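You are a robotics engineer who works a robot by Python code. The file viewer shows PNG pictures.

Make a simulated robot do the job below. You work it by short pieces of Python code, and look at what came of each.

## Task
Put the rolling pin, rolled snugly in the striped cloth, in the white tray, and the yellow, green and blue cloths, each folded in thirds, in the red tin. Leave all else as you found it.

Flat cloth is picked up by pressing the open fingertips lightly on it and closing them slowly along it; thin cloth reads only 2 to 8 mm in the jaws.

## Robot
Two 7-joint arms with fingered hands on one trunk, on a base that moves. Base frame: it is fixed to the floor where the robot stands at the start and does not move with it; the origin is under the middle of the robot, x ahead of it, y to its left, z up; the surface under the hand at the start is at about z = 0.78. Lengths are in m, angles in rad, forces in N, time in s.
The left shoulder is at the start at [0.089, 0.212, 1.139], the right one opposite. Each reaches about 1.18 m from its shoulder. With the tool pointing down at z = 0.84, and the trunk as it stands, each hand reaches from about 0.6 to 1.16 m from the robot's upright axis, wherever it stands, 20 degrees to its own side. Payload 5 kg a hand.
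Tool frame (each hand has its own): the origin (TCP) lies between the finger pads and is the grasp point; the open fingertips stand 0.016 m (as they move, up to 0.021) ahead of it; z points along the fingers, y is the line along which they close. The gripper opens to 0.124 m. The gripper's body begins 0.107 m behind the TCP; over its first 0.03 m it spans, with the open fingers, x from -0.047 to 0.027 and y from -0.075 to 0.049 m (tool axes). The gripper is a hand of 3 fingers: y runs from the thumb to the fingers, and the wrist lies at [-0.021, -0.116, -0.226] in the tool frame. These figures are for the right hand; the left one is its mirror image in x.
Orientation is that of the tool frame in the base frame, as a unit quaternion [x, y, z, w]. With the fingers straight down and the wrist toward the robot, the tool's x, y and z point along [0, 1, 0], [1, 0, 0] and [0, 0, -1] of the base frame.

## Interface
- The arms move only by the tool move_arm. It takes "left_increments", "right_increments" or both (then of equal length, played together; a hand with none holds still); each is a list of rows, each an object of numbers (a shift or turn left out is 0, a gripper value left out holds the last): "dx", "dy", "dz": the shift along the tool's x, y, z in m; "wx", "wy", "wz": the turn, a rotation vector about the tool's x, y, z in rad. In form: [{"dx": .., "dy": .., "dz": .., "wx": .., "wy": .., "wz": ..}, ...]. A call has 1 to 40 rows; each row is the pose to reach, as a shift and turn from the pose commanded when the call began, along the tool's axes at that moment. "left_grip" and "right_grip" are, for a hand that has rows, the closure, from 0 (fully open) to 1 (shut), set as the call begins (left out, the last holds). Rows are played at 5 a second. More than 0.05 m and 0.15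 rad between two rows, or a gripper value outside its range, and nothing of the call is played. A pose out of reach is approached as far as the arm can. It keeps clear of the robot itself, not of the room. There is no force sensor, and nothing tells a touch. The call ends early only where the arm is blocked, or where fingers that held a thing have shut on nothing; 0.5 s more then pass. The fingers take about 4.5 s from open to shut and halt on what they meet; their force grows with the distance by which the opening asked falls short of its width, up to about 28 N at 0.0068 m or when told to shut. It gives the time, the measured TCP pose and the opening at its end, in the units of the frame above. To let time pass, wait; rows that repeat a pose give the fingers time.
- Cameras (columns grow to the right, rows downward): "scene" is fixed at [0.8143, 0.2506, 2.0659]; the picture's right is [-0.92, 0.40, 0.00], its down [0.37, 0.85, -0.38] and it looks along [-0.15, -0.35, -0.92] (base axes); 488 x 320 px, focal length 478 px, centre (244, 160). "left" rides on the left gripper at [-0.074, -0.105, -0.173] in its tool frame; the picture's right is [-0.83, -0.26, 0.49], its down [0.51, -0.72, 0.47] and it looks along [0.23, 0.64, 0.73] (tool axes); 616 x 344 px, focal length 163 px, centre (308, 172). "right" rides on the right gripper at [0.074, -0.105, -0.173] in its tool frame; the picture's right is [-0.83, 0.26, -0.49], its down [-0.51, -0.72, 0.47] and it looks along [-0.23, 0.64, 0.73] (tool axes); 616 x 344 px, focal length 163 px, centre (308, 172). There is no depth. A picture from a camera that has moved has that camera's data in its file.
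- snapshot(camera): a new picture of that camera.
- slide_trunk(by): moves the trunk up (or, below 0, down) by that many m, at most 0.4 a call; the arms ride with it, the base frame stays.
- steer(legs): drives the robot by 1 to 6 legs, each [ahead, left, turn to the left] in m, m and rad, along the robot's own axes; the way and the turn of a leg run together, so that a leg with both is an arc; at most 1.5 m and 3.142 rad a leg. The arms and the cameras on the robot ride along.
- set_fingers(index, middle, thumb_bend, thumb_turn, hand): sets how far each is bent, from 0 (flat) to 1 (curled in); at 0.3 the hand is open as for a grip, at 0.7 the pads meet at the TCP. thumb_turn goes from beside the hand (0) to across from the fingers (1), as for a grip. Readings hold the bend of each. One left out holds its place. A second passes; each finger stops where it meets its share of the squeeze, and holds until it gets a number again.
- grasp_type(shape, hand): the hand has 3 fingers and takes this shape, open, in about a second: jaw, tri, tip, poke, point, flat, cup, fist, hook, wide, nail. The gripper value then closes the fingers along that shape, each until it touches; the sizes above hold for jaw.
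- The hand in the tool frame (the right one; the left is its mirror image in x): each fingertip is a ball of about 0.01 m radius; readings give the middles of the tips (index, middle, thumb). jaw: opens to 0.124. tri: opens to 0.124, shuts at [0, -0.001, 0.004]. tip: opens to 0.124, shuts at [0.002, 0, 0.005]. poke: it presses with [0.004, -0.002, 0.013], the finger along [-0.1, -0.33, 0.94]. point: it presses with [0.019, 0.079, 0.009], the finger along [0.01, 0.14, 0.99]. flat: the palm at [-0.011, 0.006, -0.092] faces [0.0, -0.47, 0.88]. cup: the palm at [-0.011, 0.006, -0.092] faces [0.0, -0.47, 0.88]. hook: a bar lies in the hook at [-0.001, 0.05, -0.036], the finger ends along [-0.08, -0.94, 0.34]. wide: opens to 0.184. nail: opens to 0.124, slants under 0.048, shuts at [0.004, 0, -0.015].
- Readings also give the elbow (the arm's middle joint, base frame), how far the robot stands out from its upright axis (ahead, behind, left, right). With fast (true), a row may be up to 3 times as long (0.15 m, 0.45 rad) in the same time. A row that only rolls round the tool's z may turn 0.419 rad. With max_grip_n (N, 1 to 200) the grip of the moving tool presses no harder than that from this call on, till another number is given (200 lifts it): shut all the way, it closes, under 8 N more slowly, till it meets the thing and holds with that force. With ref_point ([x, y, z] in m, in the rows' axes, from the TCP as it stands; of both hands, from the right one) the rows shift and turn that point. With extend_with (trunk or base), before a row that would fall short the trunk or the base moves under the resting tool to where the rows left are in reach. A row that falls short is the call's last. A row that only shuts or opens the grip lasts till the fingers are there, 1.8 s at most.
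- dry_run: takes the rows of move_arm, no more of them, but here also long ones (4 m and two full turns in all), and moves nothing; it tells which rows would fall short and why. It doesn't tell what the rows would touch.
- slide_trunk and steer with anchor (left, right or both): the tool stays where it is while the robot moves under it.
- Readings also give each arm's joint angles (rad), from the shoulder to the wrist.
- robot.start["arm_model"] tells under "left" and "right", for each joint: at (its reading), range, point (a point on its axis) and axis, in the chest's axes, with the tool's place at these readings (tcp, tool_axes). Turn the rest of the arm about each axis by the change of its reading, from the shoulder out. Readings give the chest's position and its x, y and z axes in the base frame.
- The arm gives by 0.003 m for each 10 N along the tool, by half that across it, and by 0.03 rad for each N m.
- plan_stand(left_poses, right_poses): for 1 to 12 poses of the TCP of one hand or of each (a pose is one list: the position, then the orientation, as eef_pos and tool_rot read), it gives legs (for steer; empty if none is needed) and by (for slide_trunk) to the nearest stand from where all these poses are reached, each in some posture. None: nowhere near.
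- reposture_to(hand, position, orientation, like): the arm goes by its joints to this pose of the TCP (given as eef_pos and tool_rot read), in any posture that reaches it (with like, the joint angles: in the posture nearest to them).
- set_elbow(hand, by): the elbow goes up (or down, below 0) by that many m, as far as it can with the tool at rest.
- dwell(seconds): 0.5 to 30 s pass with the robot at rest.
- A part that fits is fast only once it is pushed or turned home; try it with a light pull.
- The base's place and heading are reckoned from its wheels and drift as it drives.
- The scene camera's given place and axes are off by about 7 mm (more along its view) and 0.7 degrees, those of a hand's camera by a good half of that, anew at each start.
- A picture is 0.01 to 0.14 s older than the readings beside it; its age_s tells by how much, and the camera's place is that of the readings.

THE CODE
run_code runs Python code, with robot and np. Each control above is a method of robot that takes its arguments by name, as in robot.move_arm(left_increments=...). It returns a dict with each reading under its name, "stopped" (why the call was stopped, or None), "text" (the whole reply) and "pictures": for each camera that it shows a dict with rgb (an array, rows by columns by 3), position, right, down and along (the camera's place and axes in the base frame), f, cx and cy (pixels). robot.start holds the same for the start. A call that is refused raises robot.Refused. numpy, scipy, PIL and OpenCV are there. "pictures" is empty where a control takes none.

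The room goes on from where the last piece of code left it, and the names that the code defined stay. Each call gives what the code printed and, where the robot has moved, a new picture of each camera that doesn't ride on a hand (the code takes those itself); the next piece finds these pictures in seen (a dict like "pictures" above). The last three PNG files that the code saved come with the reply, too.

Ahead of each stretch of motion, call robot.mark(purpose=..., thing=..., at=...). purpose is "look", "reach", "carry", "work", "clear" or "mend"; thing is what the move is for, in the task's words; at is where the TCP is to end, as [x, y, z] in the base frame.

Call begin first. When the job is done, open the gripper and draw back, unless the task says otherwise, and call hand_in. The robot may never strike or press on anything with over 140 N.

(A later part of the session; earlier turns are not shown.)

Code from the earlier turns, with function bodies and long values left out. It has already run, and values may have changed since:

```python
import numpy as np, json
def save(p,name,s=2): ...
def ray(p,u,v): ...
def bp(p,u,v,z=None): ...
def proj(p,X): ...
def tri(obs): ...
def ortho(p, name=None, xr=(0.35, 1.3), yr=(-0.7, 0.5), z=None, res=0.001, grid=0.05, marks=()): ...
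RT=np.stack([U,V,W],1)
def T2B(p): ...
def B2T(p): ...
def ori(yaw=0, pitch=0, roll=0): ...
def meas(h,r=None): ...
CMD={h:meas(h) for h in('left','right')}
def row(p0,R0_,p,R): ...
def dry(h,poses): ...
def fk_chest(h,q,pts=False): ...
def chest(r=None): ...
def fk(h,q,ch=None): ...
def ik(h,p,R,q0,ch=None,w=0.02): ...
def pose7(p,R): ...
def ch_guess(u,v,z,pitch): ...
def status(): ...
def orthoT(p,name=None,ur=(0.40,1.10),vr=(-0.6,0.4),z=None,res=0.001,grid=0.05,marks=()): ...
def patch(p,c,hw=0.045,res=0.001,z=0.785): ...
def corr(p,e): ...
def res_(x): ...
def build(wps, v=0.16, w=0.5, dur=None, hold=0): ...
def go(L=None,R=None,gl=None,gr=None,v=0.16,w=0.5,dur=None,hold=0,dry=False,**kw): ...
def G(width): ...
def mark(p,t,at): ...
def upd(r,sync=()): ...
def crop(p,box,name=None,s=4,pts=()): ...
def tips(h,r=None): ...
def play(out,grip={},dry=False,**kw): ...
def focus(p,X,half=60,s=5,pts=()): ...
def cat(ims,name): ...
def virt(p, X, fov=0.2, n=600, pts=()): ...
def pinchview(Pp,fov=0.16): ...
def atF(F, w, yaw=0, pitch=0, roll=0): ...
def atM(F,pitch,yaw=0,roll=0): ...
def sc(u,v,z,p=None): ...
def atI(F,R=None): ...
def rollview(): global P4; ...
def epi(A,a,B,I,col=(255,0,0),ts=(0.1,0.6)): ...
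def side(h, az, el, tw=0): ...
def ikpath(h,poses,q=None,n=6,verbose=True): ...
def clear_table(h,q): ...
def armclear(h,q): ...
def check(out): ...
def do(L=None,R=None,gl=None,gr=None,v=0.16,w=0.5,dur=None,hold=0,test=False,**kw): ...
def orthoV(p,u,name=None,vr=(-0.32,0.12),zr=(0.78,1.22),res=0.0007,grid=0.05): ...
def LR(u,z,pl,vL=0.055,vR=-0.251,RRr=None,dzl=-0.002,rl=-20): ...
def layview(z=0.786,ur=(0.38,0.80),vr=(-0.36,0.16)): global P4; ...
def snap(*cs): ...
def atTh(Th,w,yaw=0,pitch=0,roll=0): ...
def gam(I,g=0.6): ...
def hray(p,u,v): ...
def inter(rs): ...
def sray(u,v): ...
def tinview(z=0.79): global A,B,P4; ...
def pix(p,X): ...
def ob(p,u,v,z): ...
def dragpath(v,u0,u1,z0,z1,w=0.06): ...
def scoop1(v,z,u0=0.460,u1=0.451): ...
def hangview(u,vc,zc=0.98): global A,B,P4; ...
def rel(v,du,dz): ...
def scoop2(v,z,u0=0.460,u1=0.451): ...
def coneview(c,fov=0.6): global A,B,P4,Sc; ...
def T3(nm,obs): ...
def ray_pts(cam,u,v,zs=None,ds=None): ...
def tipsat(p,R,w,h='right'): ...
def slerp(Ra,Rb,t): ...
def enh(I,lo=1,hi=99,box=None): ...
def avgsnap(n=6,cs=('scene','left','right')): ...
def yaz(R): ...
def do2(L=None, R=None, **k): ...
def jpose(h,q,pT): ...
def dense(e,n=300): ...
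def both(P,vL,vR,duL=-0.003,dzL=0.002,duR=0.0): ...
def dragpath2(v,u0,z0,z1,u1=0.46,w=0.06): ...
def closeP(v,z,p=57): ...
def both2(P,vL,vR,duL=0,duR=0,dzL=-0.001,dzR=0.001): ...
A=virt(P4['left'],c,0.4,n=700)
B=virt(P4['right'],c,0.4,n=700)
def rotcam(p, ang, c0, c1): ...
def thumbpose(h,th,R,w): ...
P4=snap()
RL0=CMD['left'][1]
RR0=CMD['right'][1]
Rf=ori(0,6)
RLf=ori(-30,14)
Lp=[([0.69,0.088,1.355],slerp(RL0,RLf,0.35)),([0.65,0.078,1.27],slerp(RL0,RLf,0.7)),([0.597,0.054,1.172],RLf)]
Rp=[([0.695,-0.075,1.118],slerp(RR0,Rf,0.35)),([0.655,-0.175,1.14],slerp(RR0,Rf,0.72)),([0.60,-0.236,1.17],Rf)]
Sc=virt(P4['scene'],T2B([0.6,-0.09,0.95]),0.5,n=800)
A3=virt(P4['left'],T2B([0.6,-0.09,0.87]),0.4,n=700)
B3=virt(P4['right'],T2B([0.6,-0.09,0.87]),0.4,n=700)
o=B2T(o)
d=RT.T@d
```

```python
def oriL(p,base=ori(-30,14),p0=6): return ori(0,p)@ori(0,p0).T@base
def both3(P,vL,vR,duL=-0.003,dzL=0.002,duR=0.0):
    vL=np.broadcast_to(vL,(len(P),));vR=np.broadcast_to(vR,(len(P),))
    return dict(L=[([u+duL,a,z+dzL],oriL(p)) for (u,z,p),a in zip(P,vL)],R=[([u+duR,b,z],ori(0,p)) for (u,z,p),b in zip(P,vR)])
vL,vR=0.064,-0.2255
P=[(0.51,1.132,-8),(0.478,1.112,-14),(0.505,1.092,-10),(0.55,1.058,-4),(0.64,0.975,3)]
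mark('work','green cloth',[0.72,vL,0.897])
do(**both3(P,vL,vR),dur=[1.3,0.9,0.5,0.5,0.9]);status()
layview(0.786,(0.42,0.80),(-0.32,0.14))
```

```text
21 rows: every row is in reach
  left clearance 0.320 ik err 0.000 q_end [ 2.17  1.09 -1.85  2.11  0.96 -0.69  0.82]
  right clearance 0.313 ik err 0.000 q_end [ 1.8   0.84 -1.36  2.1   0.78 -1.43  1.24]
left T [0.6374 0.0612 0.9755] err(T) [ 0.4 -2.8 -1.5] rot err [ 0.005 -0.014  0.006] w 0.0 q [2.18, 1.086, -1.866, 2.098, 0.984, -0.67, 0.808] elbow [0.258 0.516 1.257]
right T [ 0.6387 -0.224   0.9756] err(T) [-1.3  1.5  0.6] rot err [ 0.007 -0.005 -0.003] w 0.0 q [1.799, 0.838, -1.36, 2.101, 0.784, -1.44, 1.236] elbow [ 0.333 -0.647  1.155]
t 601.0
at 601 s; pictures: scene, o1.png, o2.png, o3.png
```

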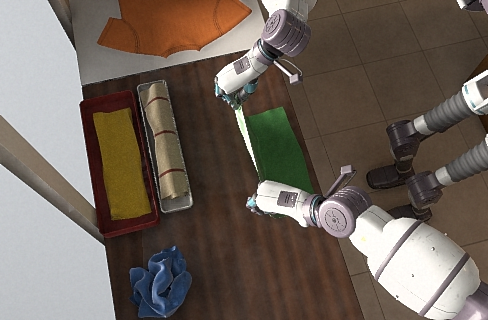

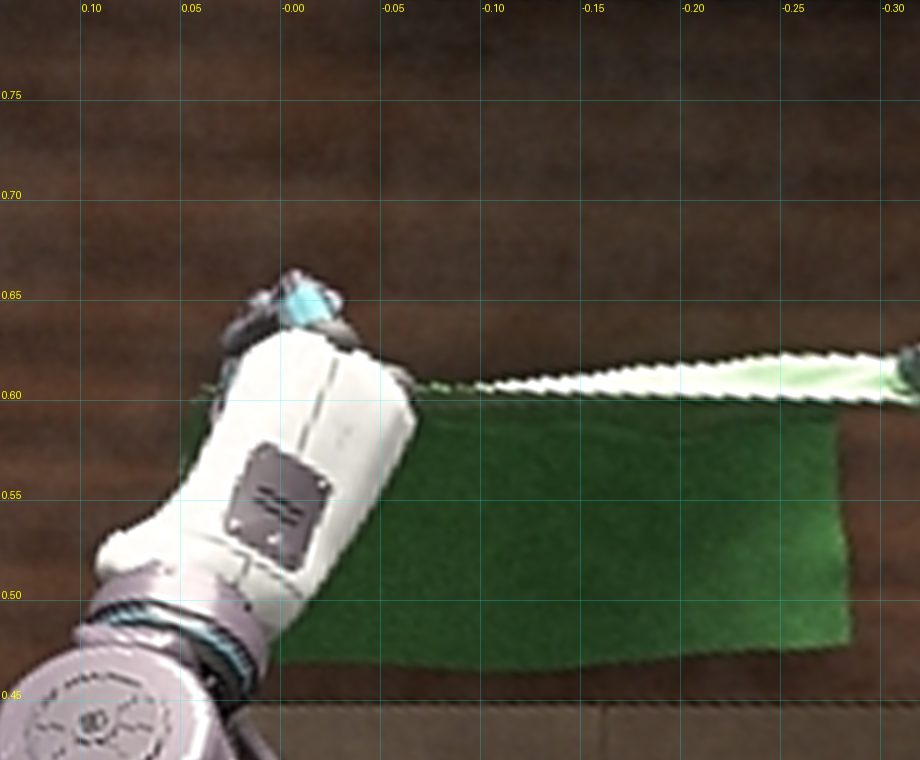

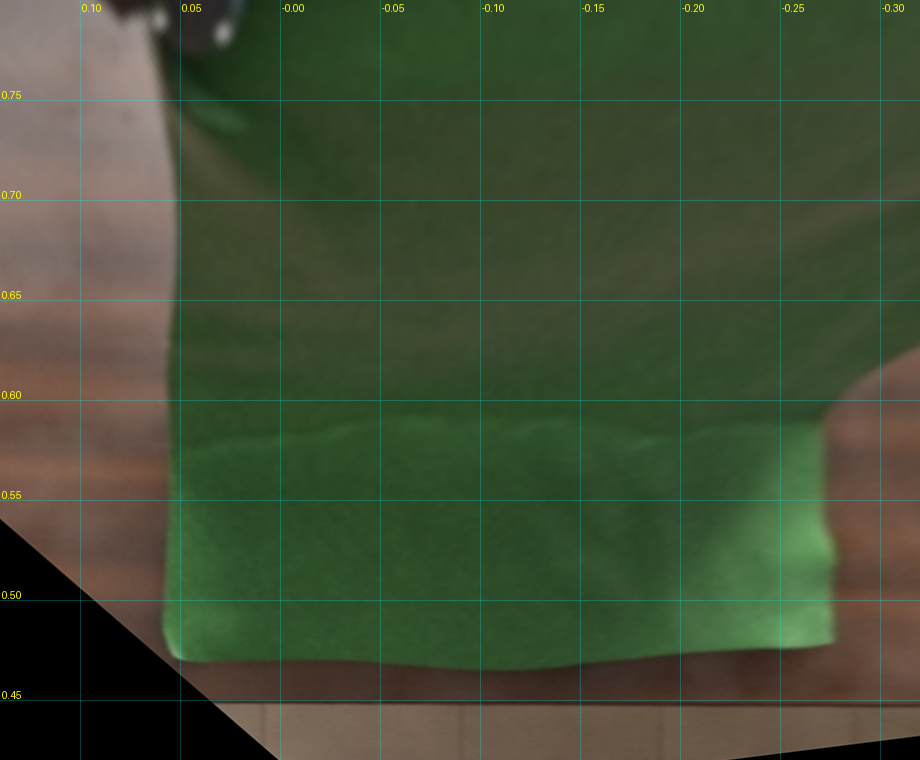

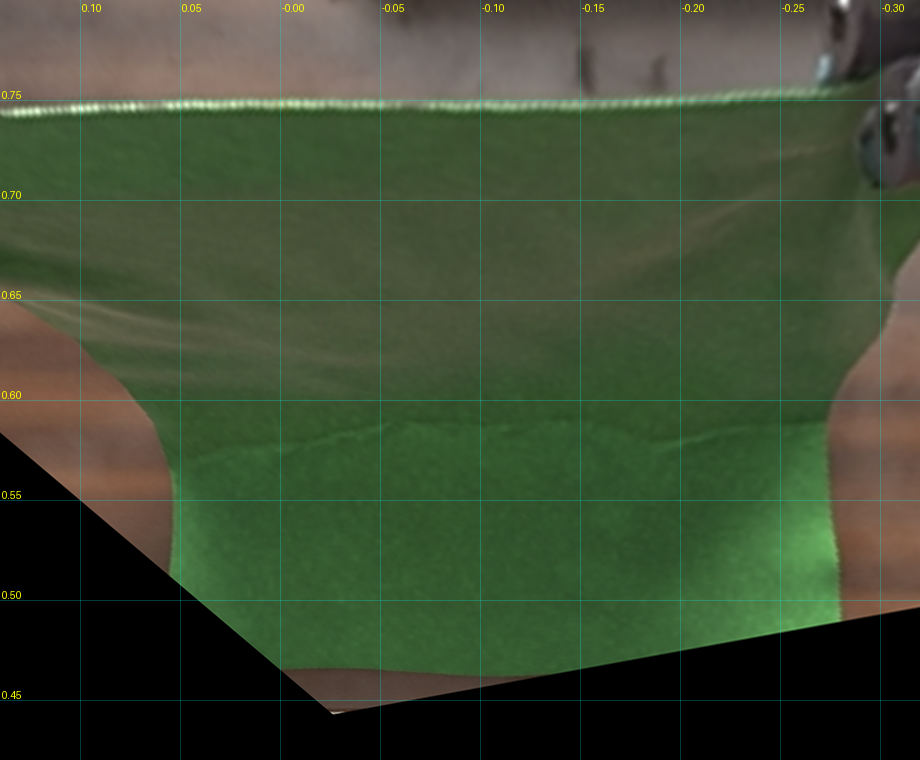

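```python
vL,vR=0.047,-0.2425
P=[(0.718,0.895,10),(0.703,0.875,13),(0.669,0.857,22),(0.629,0.828,35)]
do(**both3(P,[0.05,vL,vL,vL],[-0.2395,vR,vR,vR],duL=-0.003,duR=0.004),dur=[1.0,0.5,0.6,0.8],hold=1);status()
layview(0.79,(0.42,0.80),(-0.34,0.12))
```

```text
16 rows: every row is in reach
  left clearance 0.074 ik err 0.000 q_end [ 1.37  1.08 -1.51  2.12 -0.55 -0.69  1.49]
  right clearance 0.100 ik err 0.000 q_end [ 1.38  0.9  -1.5   2.14 -0.32 -1.24  1.63]
left T [0.6254 0.0445 0.8282] err(T) [-0.6 -2.5 -1.8] rot err [-0.001 -0.014 -0.003] w 0.0 q [1.354, 1.073, -1.497, 2.11, -0.559, -0.674, 1.497] elbow [0.206 0.512 1.071]
right T [ 0.6317 -0.2399  0.8281] err(T) [-1.3  2.6  0.1] rot err [0.002 0.003 0.005] w 0.0 q [1.377, 0.899, -1.503, 2.145, -0.321, -1.239, 1.634] elbow [ 0.252 -0.666  1.034]
t 605.2
at 605 s; pictures: scene, o1.png, o2.png, o3.png
```

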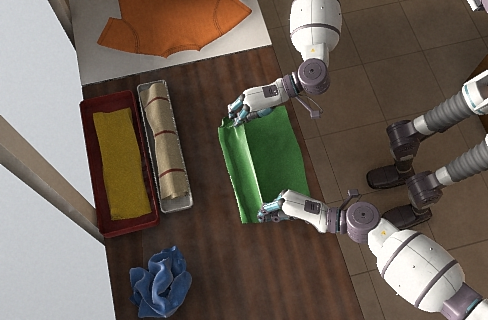

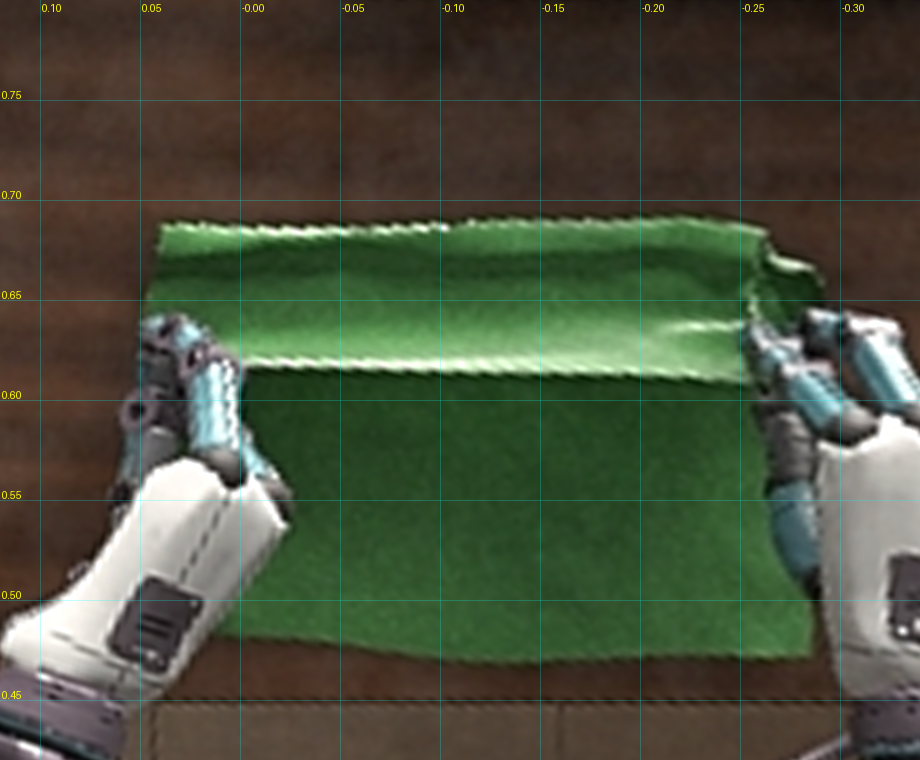

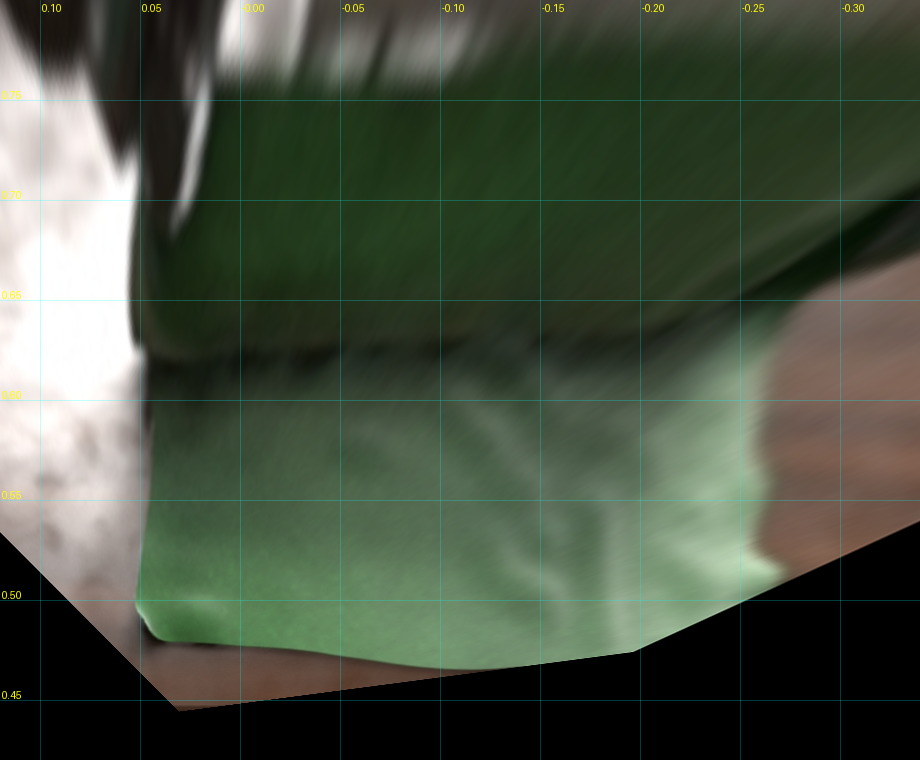

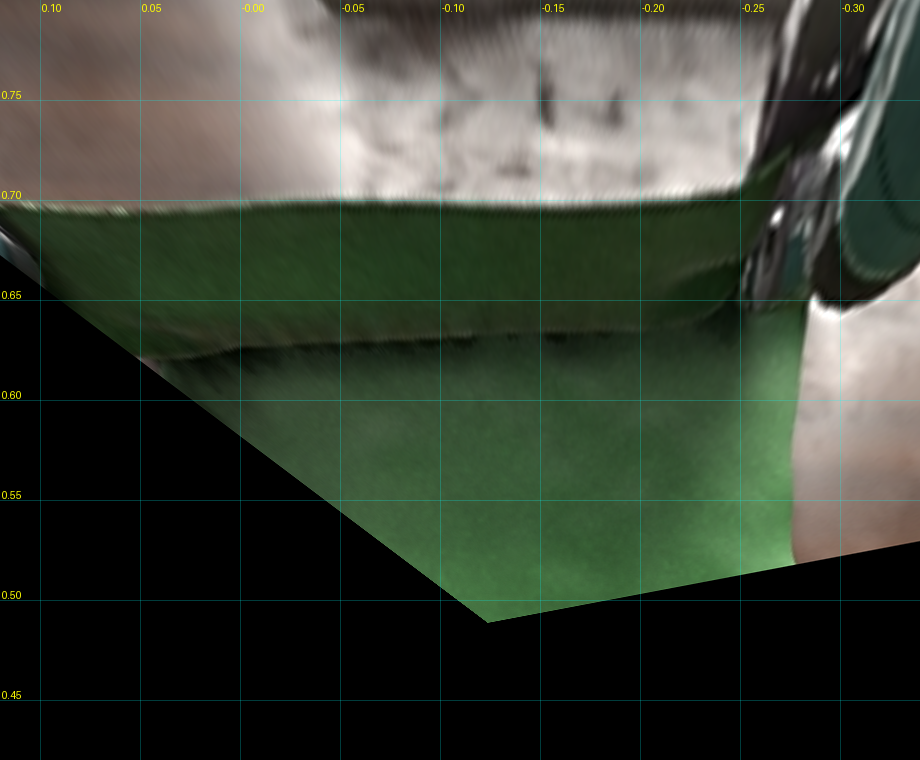

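```python
do(**both3([(0.614,0.823,38)],vL,vR,duL=-0.006,duR=0.004),dur=[0.4])
d=both3([(0.611,0.823,36),(0.575,0.824,22),(0.545,0.828,13)],[0.047,0.044,0.04],[vR,vR-0.003,vR-0.008],duL=-0.006,duR=0.004)
d['L'][1]=(d['L'][1][0],slerp(d['L'][1][1],ori(0,22),0.4));d['L'][2]=(d['L'][2][0],slerp(d['L'][2][1],ori(0,13),0.8))
uL0,uR0=0.524,0.515;vL2,vR2=0.026,-0.258
d['L'].append(atF([uL0+0.008,vL2,0.822],0.06,0,3));d['R'].append(atF([uR0+0.008,vR2,0.822],0.06,0,3))
mark('clear','green cloth',d['L'][-1][0])
do(**d,dur=[0.8,0.7,0.5,0.7],gl=G(0.06),gr=G(0.06));status()
layview(0.786,(0.42,0.76),(-0.34,0.12))
```

```text
2 rows: every row is in reach
  left clearance 0.068 ik err 0.000 q_end [ 1.3   1.08 -1.49  2.14 -0.69 -0.72  1.54]
  right clearance 0.088 ik err 0.000 q_end [ 1.34  0.91 -1.52  2.16 -0.43 -1.26  1.67]
14 rows: every row is in reach
  left clearance 0.069 ik err 0.000 q_end [ 1.47  0.95 -1.47  2.37  0.38 -1.45  1.46]
  right clearance 0.089 ik err 0.000 q_end [ 1.47  1.02 -1.47  2.39  0.38 -1.4   1.44]
left T [0.4918 0.0259 0.8234] err(T) [ 0.5 -0.1 -1. ] rot err [ 0.001  0.001 -0.   ] w 0.0598 q [1.47, 0.951, -1.466, 2.365, 0.38, -1.45, 1.461] elbow [0.263 0.477 1.07 ]
right T [ 0.4814 -0.2571  0.8243] err(T) [-0.9  0.9 -0.1] rot err [ 0.     0.003 -0.002] w 0.06 q [1.475, 1.019, -1.482, 2.391, 0.379, -1.391, 1.447] elbow [ 0.233 -0.704  1.085]
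t 609.5
at 609 s; pictures: scene, o1.png, o2.png, o3.png
```

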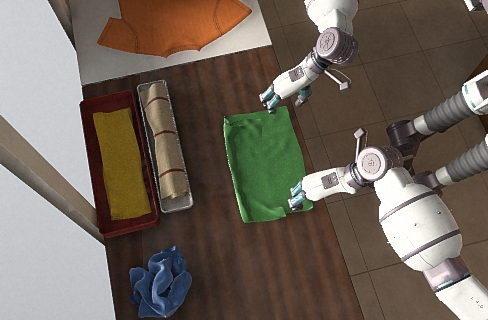

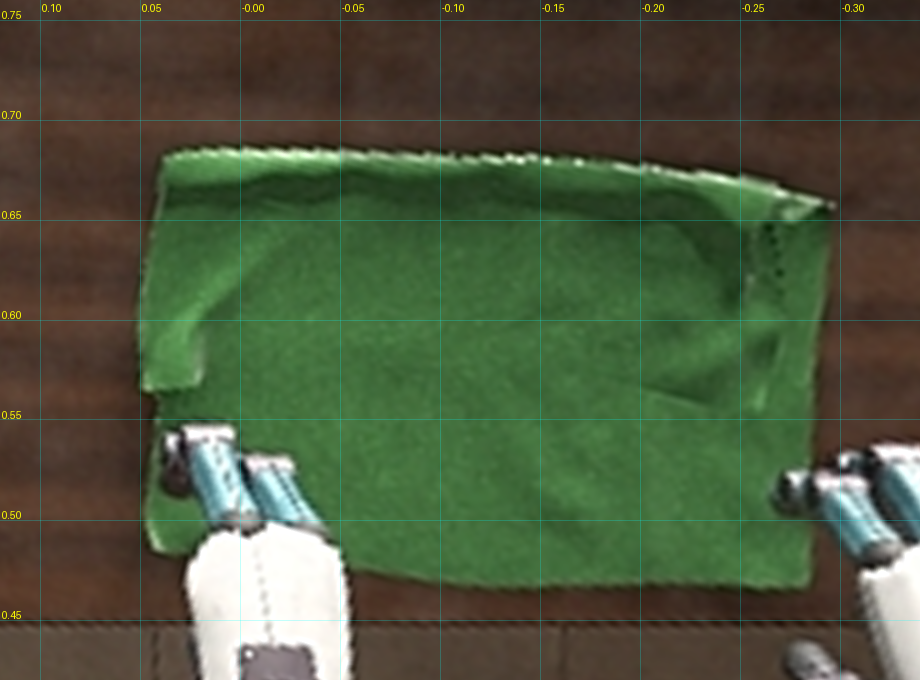

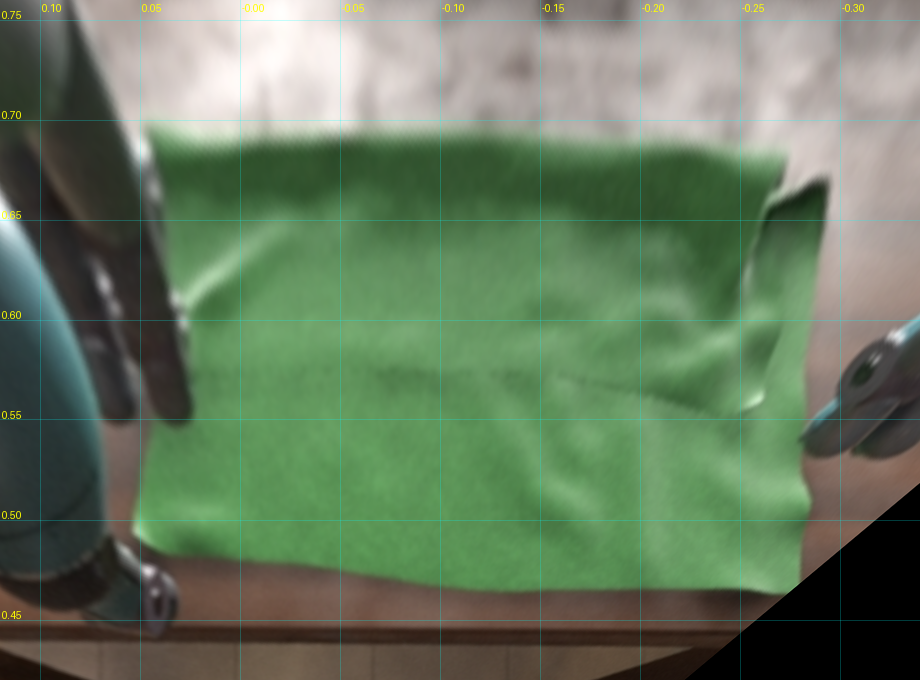

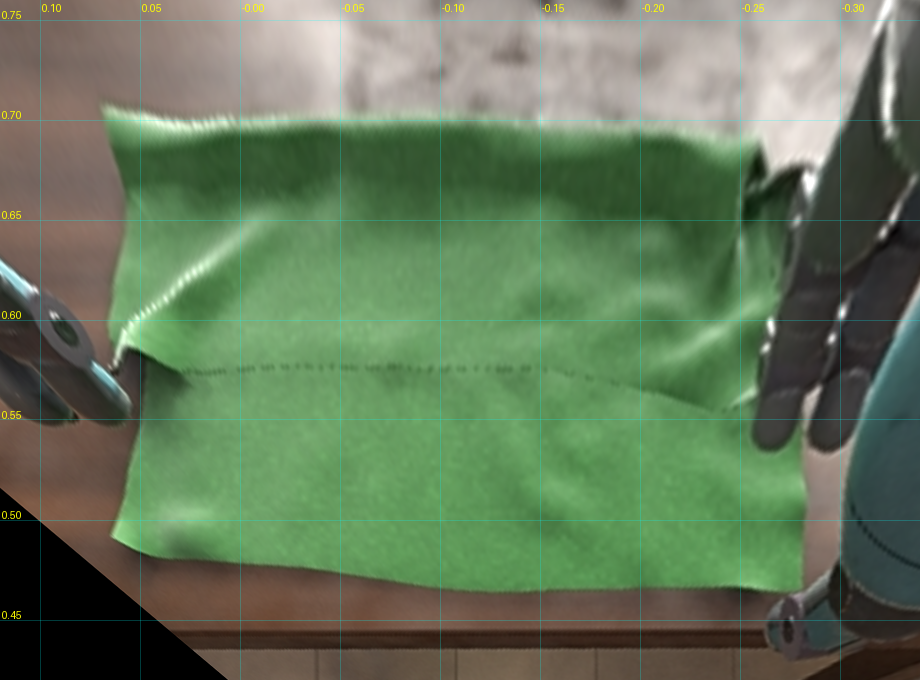

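```python
vL,vR=0.026,-0.258
Lp=dragpath2(vL,0.529,0.791,0.7888);Rp=dragpath2(vR,0.509,0.7918,0.7916)
Rp[0]=atF([0.512,vR,0.806],0.06,0,0);Rp[1]=atF([0.509,vR,0.7918],0.06,0,0)
mark('work','green cloth',Lp[-1][0])
do(L=Lp,R=Rp,dur=[0.4,0.5,0.6,0.55,0.55,0.55])
mark('reach','green cloth',atF([0.445,vL,0.7935],0,0,57)[0])
do(L=scoop1(vL,0.7893),R=scoop1(vR,0.7922),dur=[0.45,0.5,0.5],gl=G(0.021),gr=G(0.021));status()
P4=snap();cL=T2B([0.445,vL,0.783]);cR=T2B([0.445,vR,0.783])
cat([gam(virt(P4['right'],cL,0.14),0.7),gam(virt(P4['left'],cR,0.14),0.7)],'c1.png')
for h in('left','right'): print(h,[np.round(B2T(x),4) for x in tips(h)])
orthoT(P4['scene'],'o1.png',ur=(0.36,0.70),vr=(-0.34,0.12),z=0.786,res=0.0005,grid=0.05)
```

```text
16 rows: every row is in reach
  left clearance 0.172 ik err 0.000 q_end [ 1.09  0.92 -1.78  2.28 -1.03 -1.58  1.83]
  right clearance 0.173 ik err 0.000 q_end [ 1.07  0.98 -1.75  2.29 -1.04 -1.51  1.86]
8 rows: every row is in reach
  left clearance 0.185 ik err 0.000 q_end [ 1.07  0.89 -1.8   2.21 -1.22 -1.62  1.87]
  right clearance 0.189 ik err 0.000 q_end [ 1.03  0.96 -1.74  2.22 -1.24 -1.55  1.9 ]
left T [0.437  0.0262 0.7757] err(T) [0.1 0.2 0.6] rot err [ 0.003 -0.004 -0.004] w 0.0219 q [1.061, 0.895, -1.784, 2.208, -1.215, -1.611, 1.874] elbow [0.178 0.46  0.959]
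right T [ 0.4356 -0.2568  0.779 ] err(T) [-1.2  1.2  1. ] rot err [0.002 0.004 0.001] w 0.0216 q [1.03, 0.958, -1.744, 2.22, -1.236, -1.55, 1.906] elbow [ 0.149 -0.685  0.974]
t 615.3
left [array([0.4511, 0.0174, 0.7889]), array([0.4513, 0.0423, 0.7898]), array([0.4309, 0.0248, 0.7623])]
right [array([ 0.4506, -0.2491,  0.7929]), array([ 0.451 , -0.2726,  0.7934]), array([ 0.428 , -0.2567,  0.7614])]
at 616 s; pictures: scene, c1.png, o1.png
```

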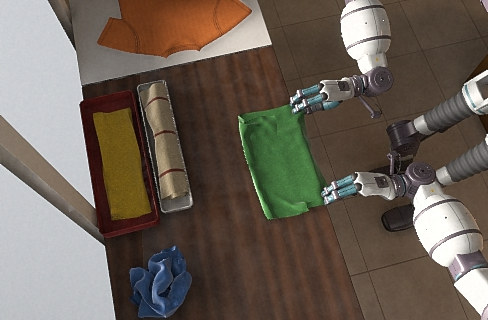

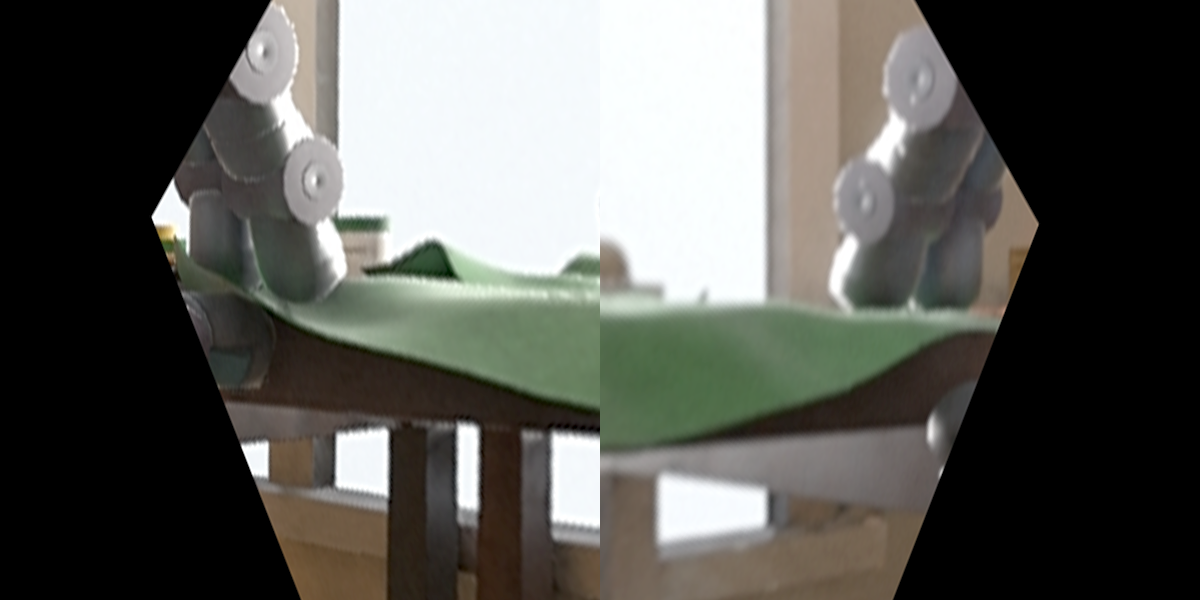

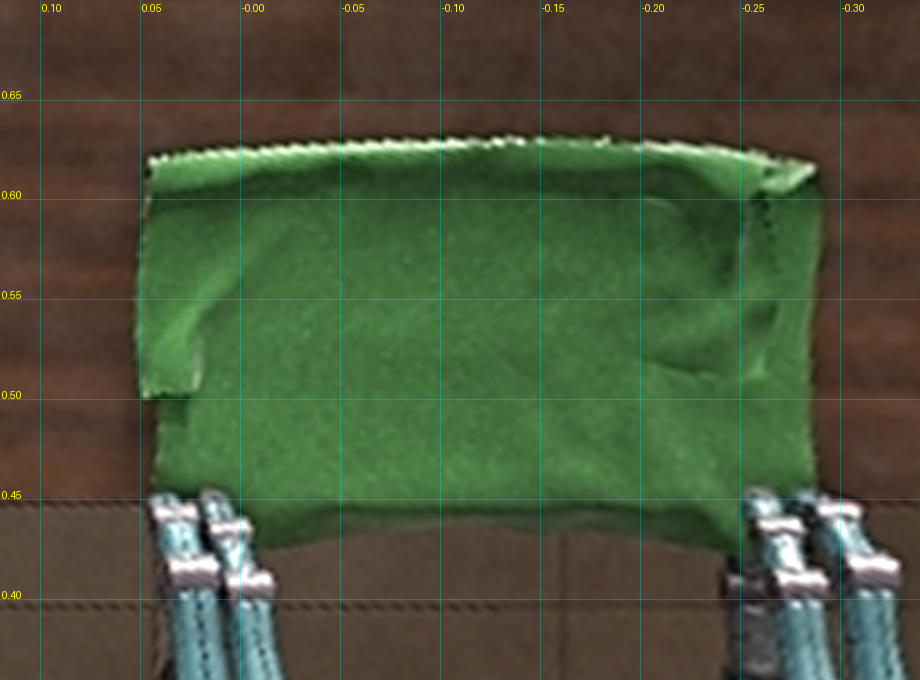

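```python
do(L=closeP(vL,0.7945),R=closeP(vR,0.7965),dur=[0.5,0.5],gl=1,gr=1,max_grip_n=25,hold=2)
mark('work','green cloth',[0.512,vL,0.818])
do(**both2([(0.40,0.80,61),(0.368,0.814,66)],vL,vR),dur=[0.6,0.6]);status()
P4=snap()
cat([gam(virt(P4['right'],meas('left')[0],0.14),0.7),gam(virt(P4['left'],meas('right')[0],0.14),0.7)],'c1.png')
orthoT(P4['scene'],'o1.png',ur=(0.32,0.62),vr=(-0.34,0.12),z=0.786,res=0.0005,grid=0.05)
```

```text
7 rows: every row is in reach
  left clearance 0.187 ik err 0.000 q_end [ 1.07  0.91 -1.78  2.25 -1.19 -1.61  1.84]
  right clearance 0.189 ik err 0.000 q_end [ 1.04  0.97 -1.74  2.25 -1.21 -1.55  1.88]
6 rows: every row is in reach
  left clearance 0.195 ik err 0.000 q_end [ 1.    0.9  -1.87  2.27 -1.47 -1.74  1.81]
  right clearance 0.199 ik err 0.000 q_end [ 0.94  0.98 -1.8   2.28 -1.49 -1.67  1.86]
left T [0.3687 0.0259 0.8123] err(T) [ 0.7 -0.1 -0.7] rot err [ 0.001 -0.004 -0.001] w 0.0024 q [0.998, 0.901, -1.869, 2.269, -1.471, -1.744, 1.81] elbow [0.156 0.463 0.948]
right T [ 0.3671 -0.2577  0.815 ] err(T) [-0.9  0.3  0. ] rot err [ 0.003  0.002 -0.002] w 0.0 q [0.949, 0.977, -1.808, 2.283, -1.492, -1.674, 1.859] elbow [ 0.122 -0.691  0.966]
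t 620.0
at 620 s; pictures: scene, c1.png, o1.png
```

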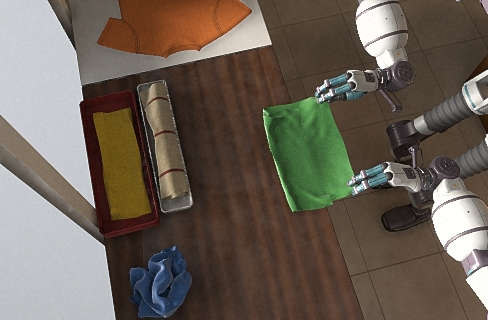

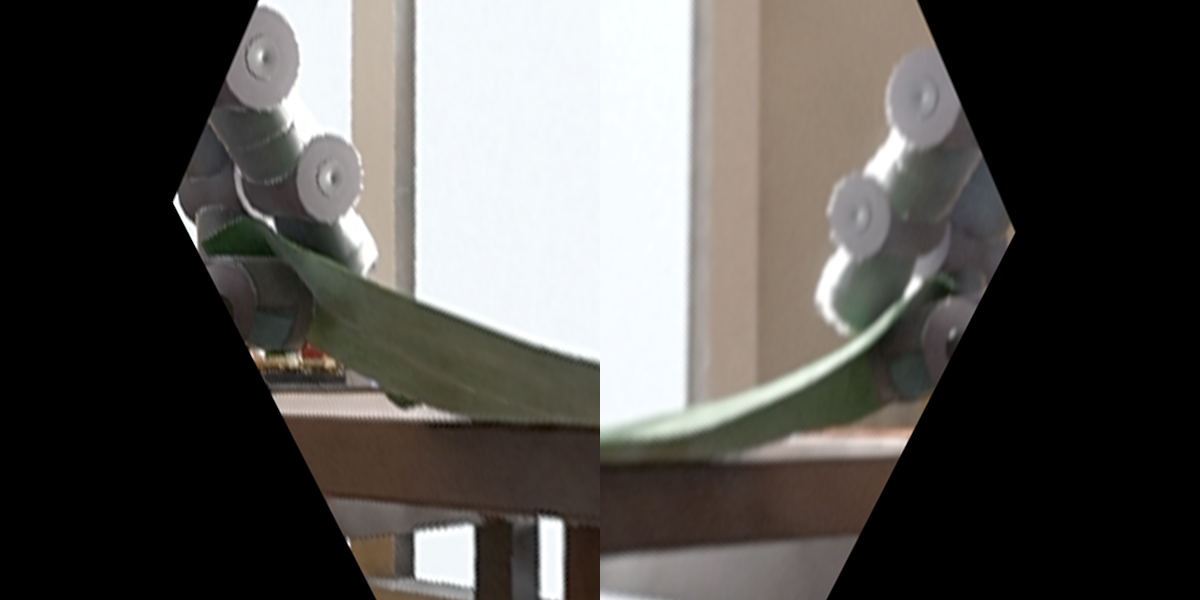

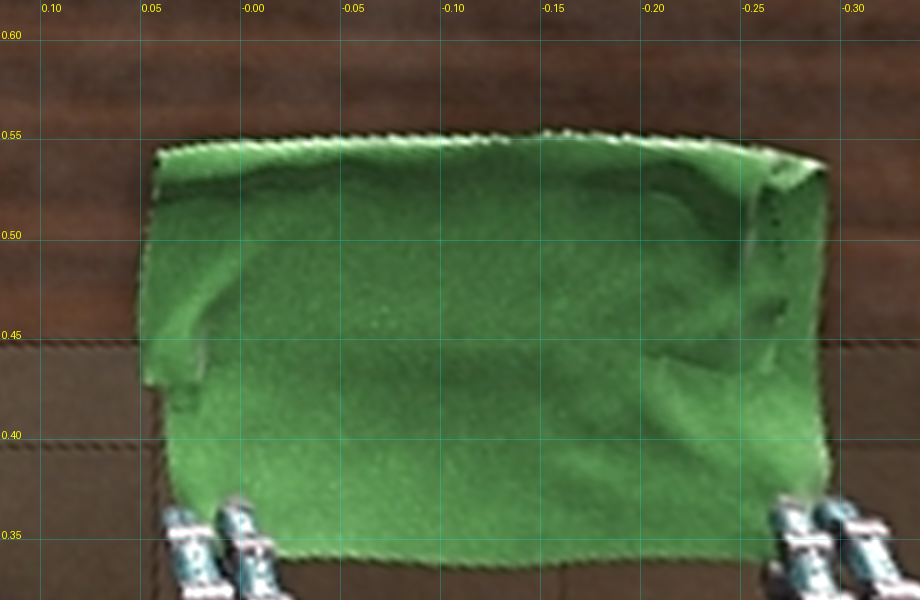

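```python
P=[(0.386,0.847,65),(0.432,0.871,59),(0.475,0.861,42),(0.499,0.840,16),(0.509,0.821,-10)]
do(**both2(P,vL,vR),dur=[0.55,0.65,0.7,0.75,0.75],hold=1);status()
layview(0.79,(0.36,0.62),(-0.34,0.12))
```

```text
19 rows: every row is in reach
  left clearance 0.187 ik err 0.002 q_end [ 1.53  0.91 -1.41  2.23  0.71 -1.44  1.34]
  right clearance 0.185 ik err 0.004 q_end [ 1.52  0.96 -1.38  2.23  0.72 -1.41  1.28]
left T [0.5092 0.0257 0.8186] err(T) [ 0.2 -0.3 -1.4] rot err [ 0.005 -0.003  0.003] w 0.0 q [1.527, 0.911, -1.407, 2.227, 0.714, -1.436, 1.33] elbow [0.285 0.464 1.08 ]
right T [ 0.5083 -0.2577  0.8219] err(T) [-0.7  0.3 -0.1] rot err [ 0.    -0.001 -0.005] w 0.0 q [1.553, 0.962, -1.428, 2.232, 0.731, -1.391, 1.295] elbow [ 0.264 -0.687  1.095]
t 624.3
at 625 s; pictures: scene, o1.png, o2.png, o3.png
```

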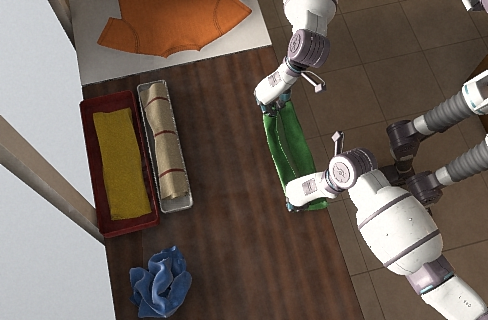

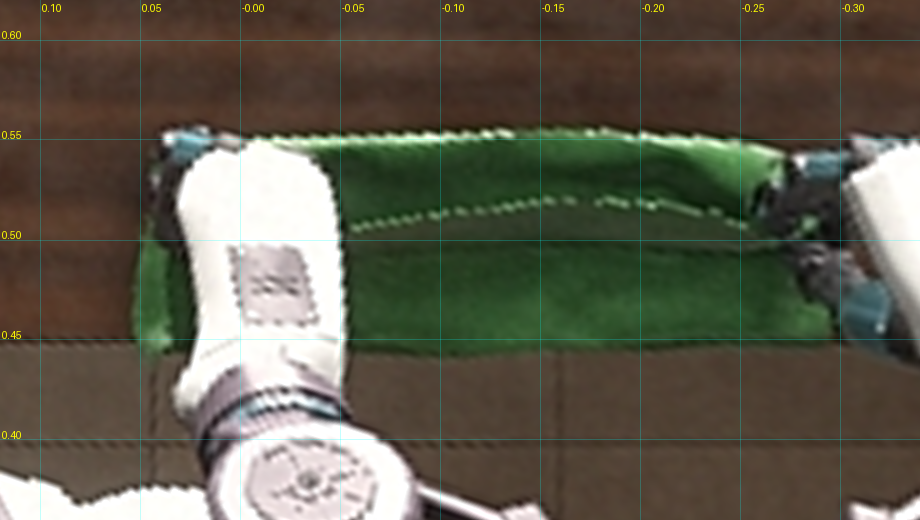

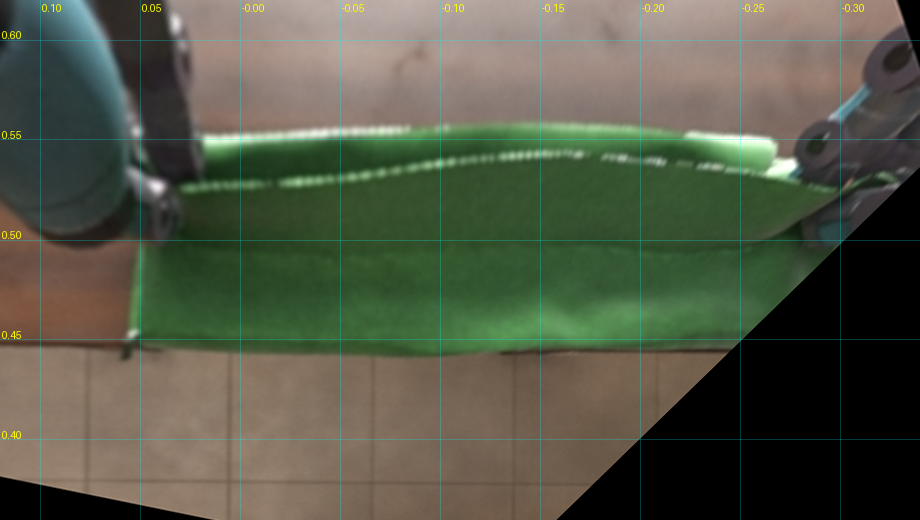

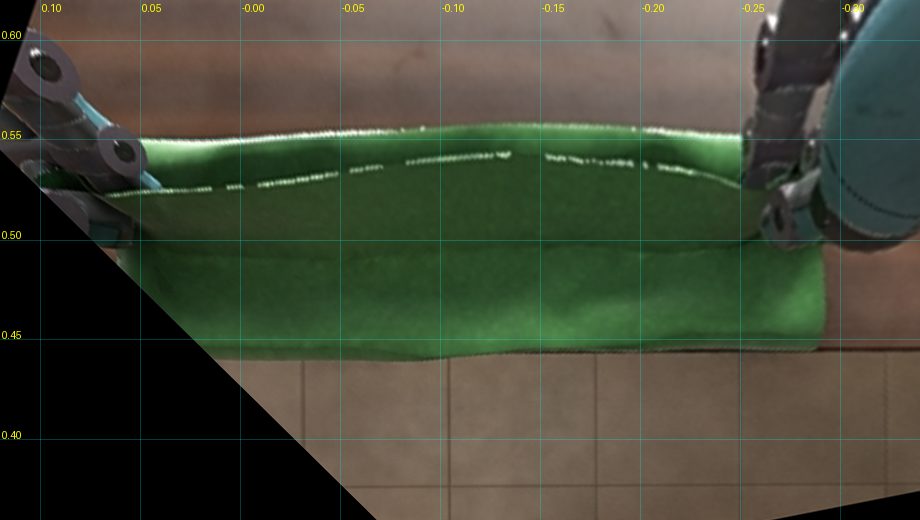

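```python
status()
print(vL,vR)
```

```text
left T [0.5092 0.0257 0.8186] err(T) [ 0.2 -0.3 -1.4] rot err [ 0.005 -0.003  0.003] w 0.0 q [1.527, 0.911, -1.407, 2.227, 0.714, -1.436, 1.33] elbow [0.285 0.464 1.08 ]
right T [ 0.5083 -0.2577  0.8219] err(T) [-0.7  0.3 -0.1] rot err [ 0.    -0.001 -0.005] w 0.0 q [1.553, 0.962, -1.428, 2.232, 0.731, -1.391, 1.295] elbow [ 0.264 -0.687  1.095]
t 624.3
0.026 -0.258
at 625 s; pictures: none, as the robot has not moved
```

```python
mark('work','green cloth',[0.514,vL,0.818])
do(**both2([(0.514,0.818,-24)],vL,vR),dur=[0.6])
status()
layview(0.795,ur=(0.40,0.66),vr=(-0.36,0.12))
pinchview(P4,0.25)
```

```text
3 rows: every row is in reach
  left clearance 0.205 ik err 0.000 q_end [ 1.57  0.86 -1.37  2.08  1.   -1.49  1.21]
  right clearance 0.207 ik err 0.000 q_end [ 1.59  0.9  -1.4   2.08  1.03 -1.45  1.17]
left T [0.5151 0.026  0.8164] err(T) [ 1.1  0.  -0.6] rot err [ 0.005 -0.001  0.006] w 0.0 q [1.58, 0.859, -1.388, 2.073, 1.012, -1.475, 1.204] elbow [0.31  0.447 1.087]
right T [ 0.5133 -0.2568  0.8186] err(T) [-0.7  1.2 -0.4] rot err [-0.    -0.002  0.001] w 0.0 q [1.593, 0.899, -1.398, 2.082, 1.023, -1.452, 1.169] elbow [ 0.29  -0.668  1.097]
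t 626.0
at 626 s; pictures: scene, o3.png, c1.png, c2.png
```

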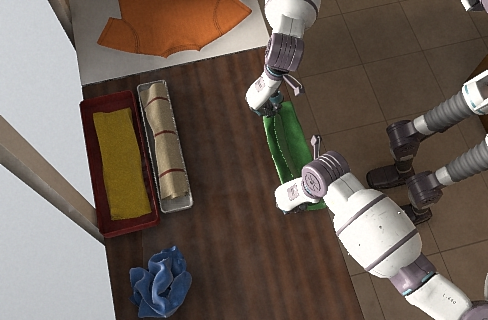

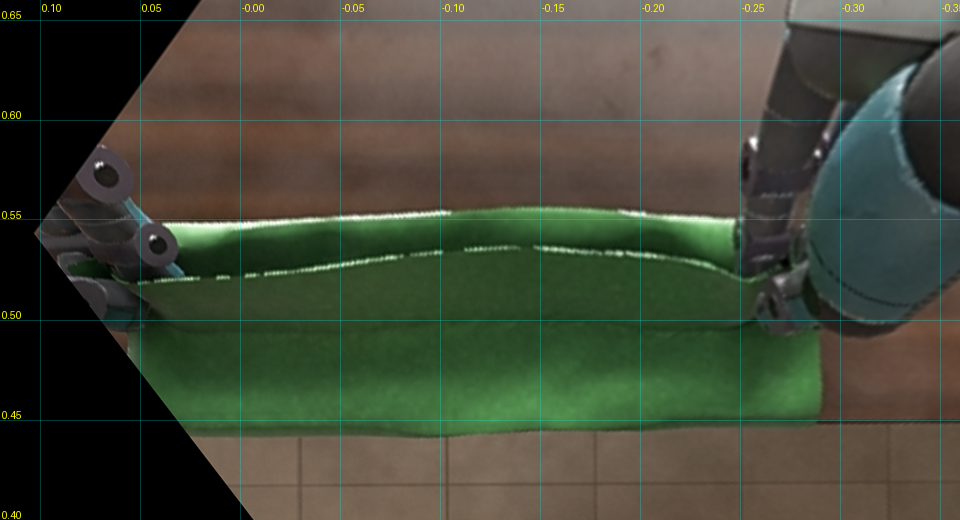

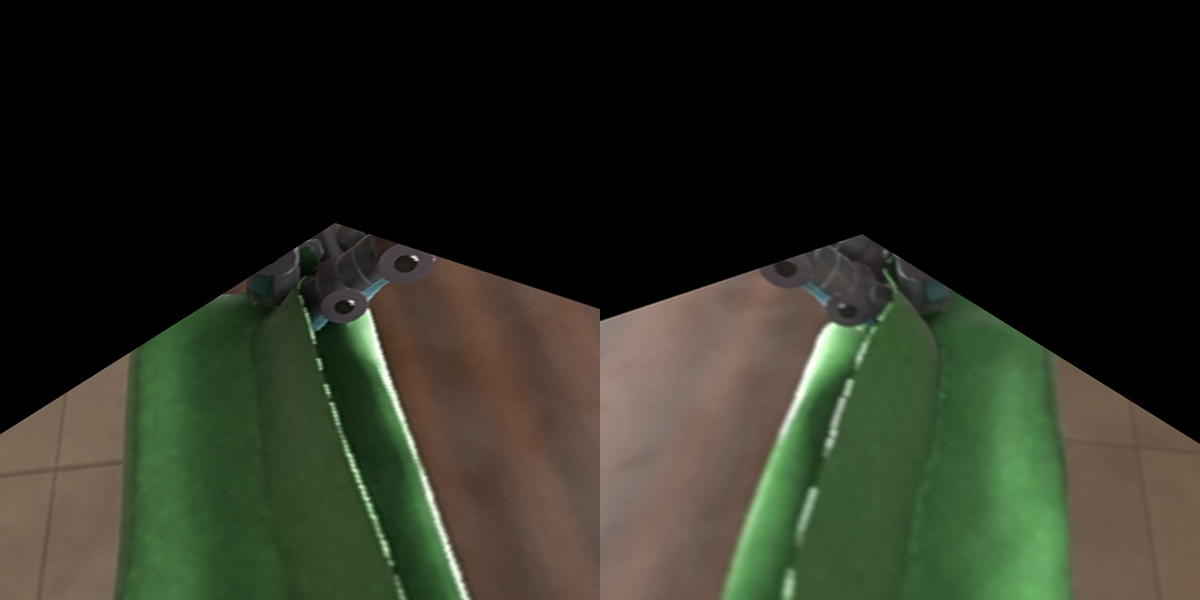

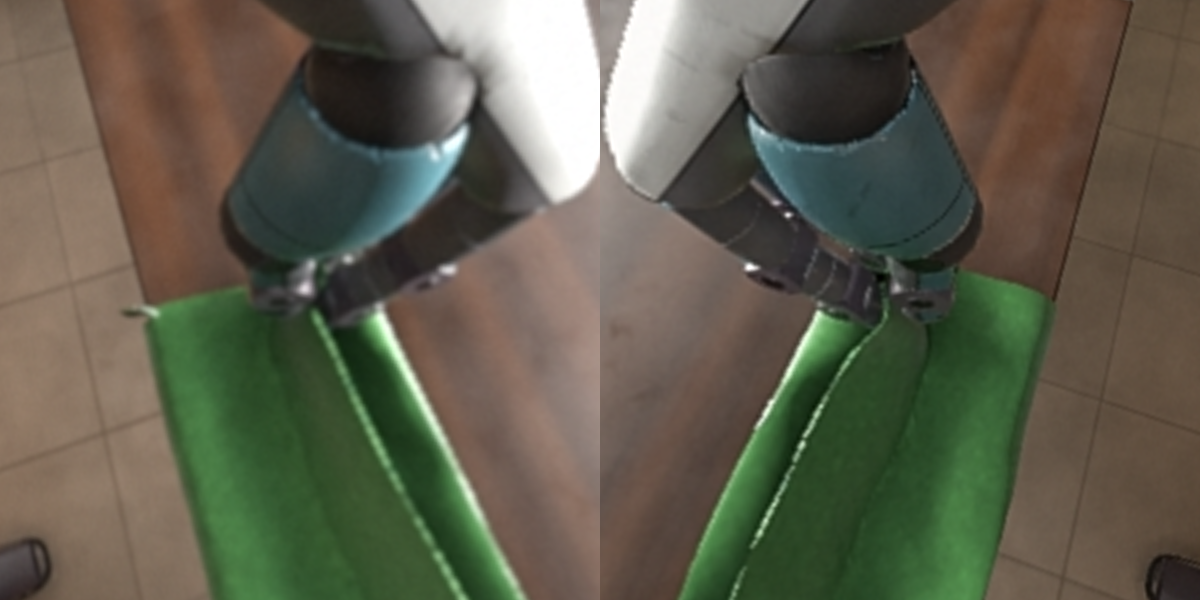

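```python
mark('clear','green cloth',[0.50,vL,0.848])
P=[(0.519,0.819,-21),(0.552,0.817,-9),(0.58,0.82,-1),(0.566,0.852,6),(0.50,0.848,20)]
d=both2(P,vL,vR)
d['L'].append(atF([0.475,vL,0.826],0.05,0,40));d['R'].append(atF([0.475,vR,0.828],0.05,0,40))
do(**d,dur=[0.7,0.6,0.5,0.5,0.7,0.9],gl=G(0.05),gr=G(0.05))
status()
layview(0.795,ur=(0.40,0.66),vr=(-0.36,0.12))
```

```text
20 rows: every row is in reach
  left clearance 0.187 ik err 0.001 q_end [ 1.16  0.96 -1.7   2.41 -0.76 -1.54  1.71]
  right clearance 0.186 ik err 0.004 q_end [ 1.11  1.03 -1.63  2.42 -0.77 -1.45  1.72]
left T [0.4455 0.026  0.8059] err(T) [ 0.6 -0.  -0.7] rot err [ 0.002 -0.002 -0.005] w 0.0474 q [1.164, 0.958, -1.702, 2.409, -0.761, -1.543, 1.717] elbow [0.194 0.48  0.998]
right T [ 0.4444 -0.257   0.8087] err(T) [-0.5  1.   0.1] rot err [0.002 0.001 0.004] w 0.05 q [1.136, 1.028, -1.663, 2.421, -0.768, -1.466, 1.731] elbow [ 0.162 -0.706  1.015]
t 630.8
at 631 s; pictures: scene, o1.png, o2.png, o3.png
```

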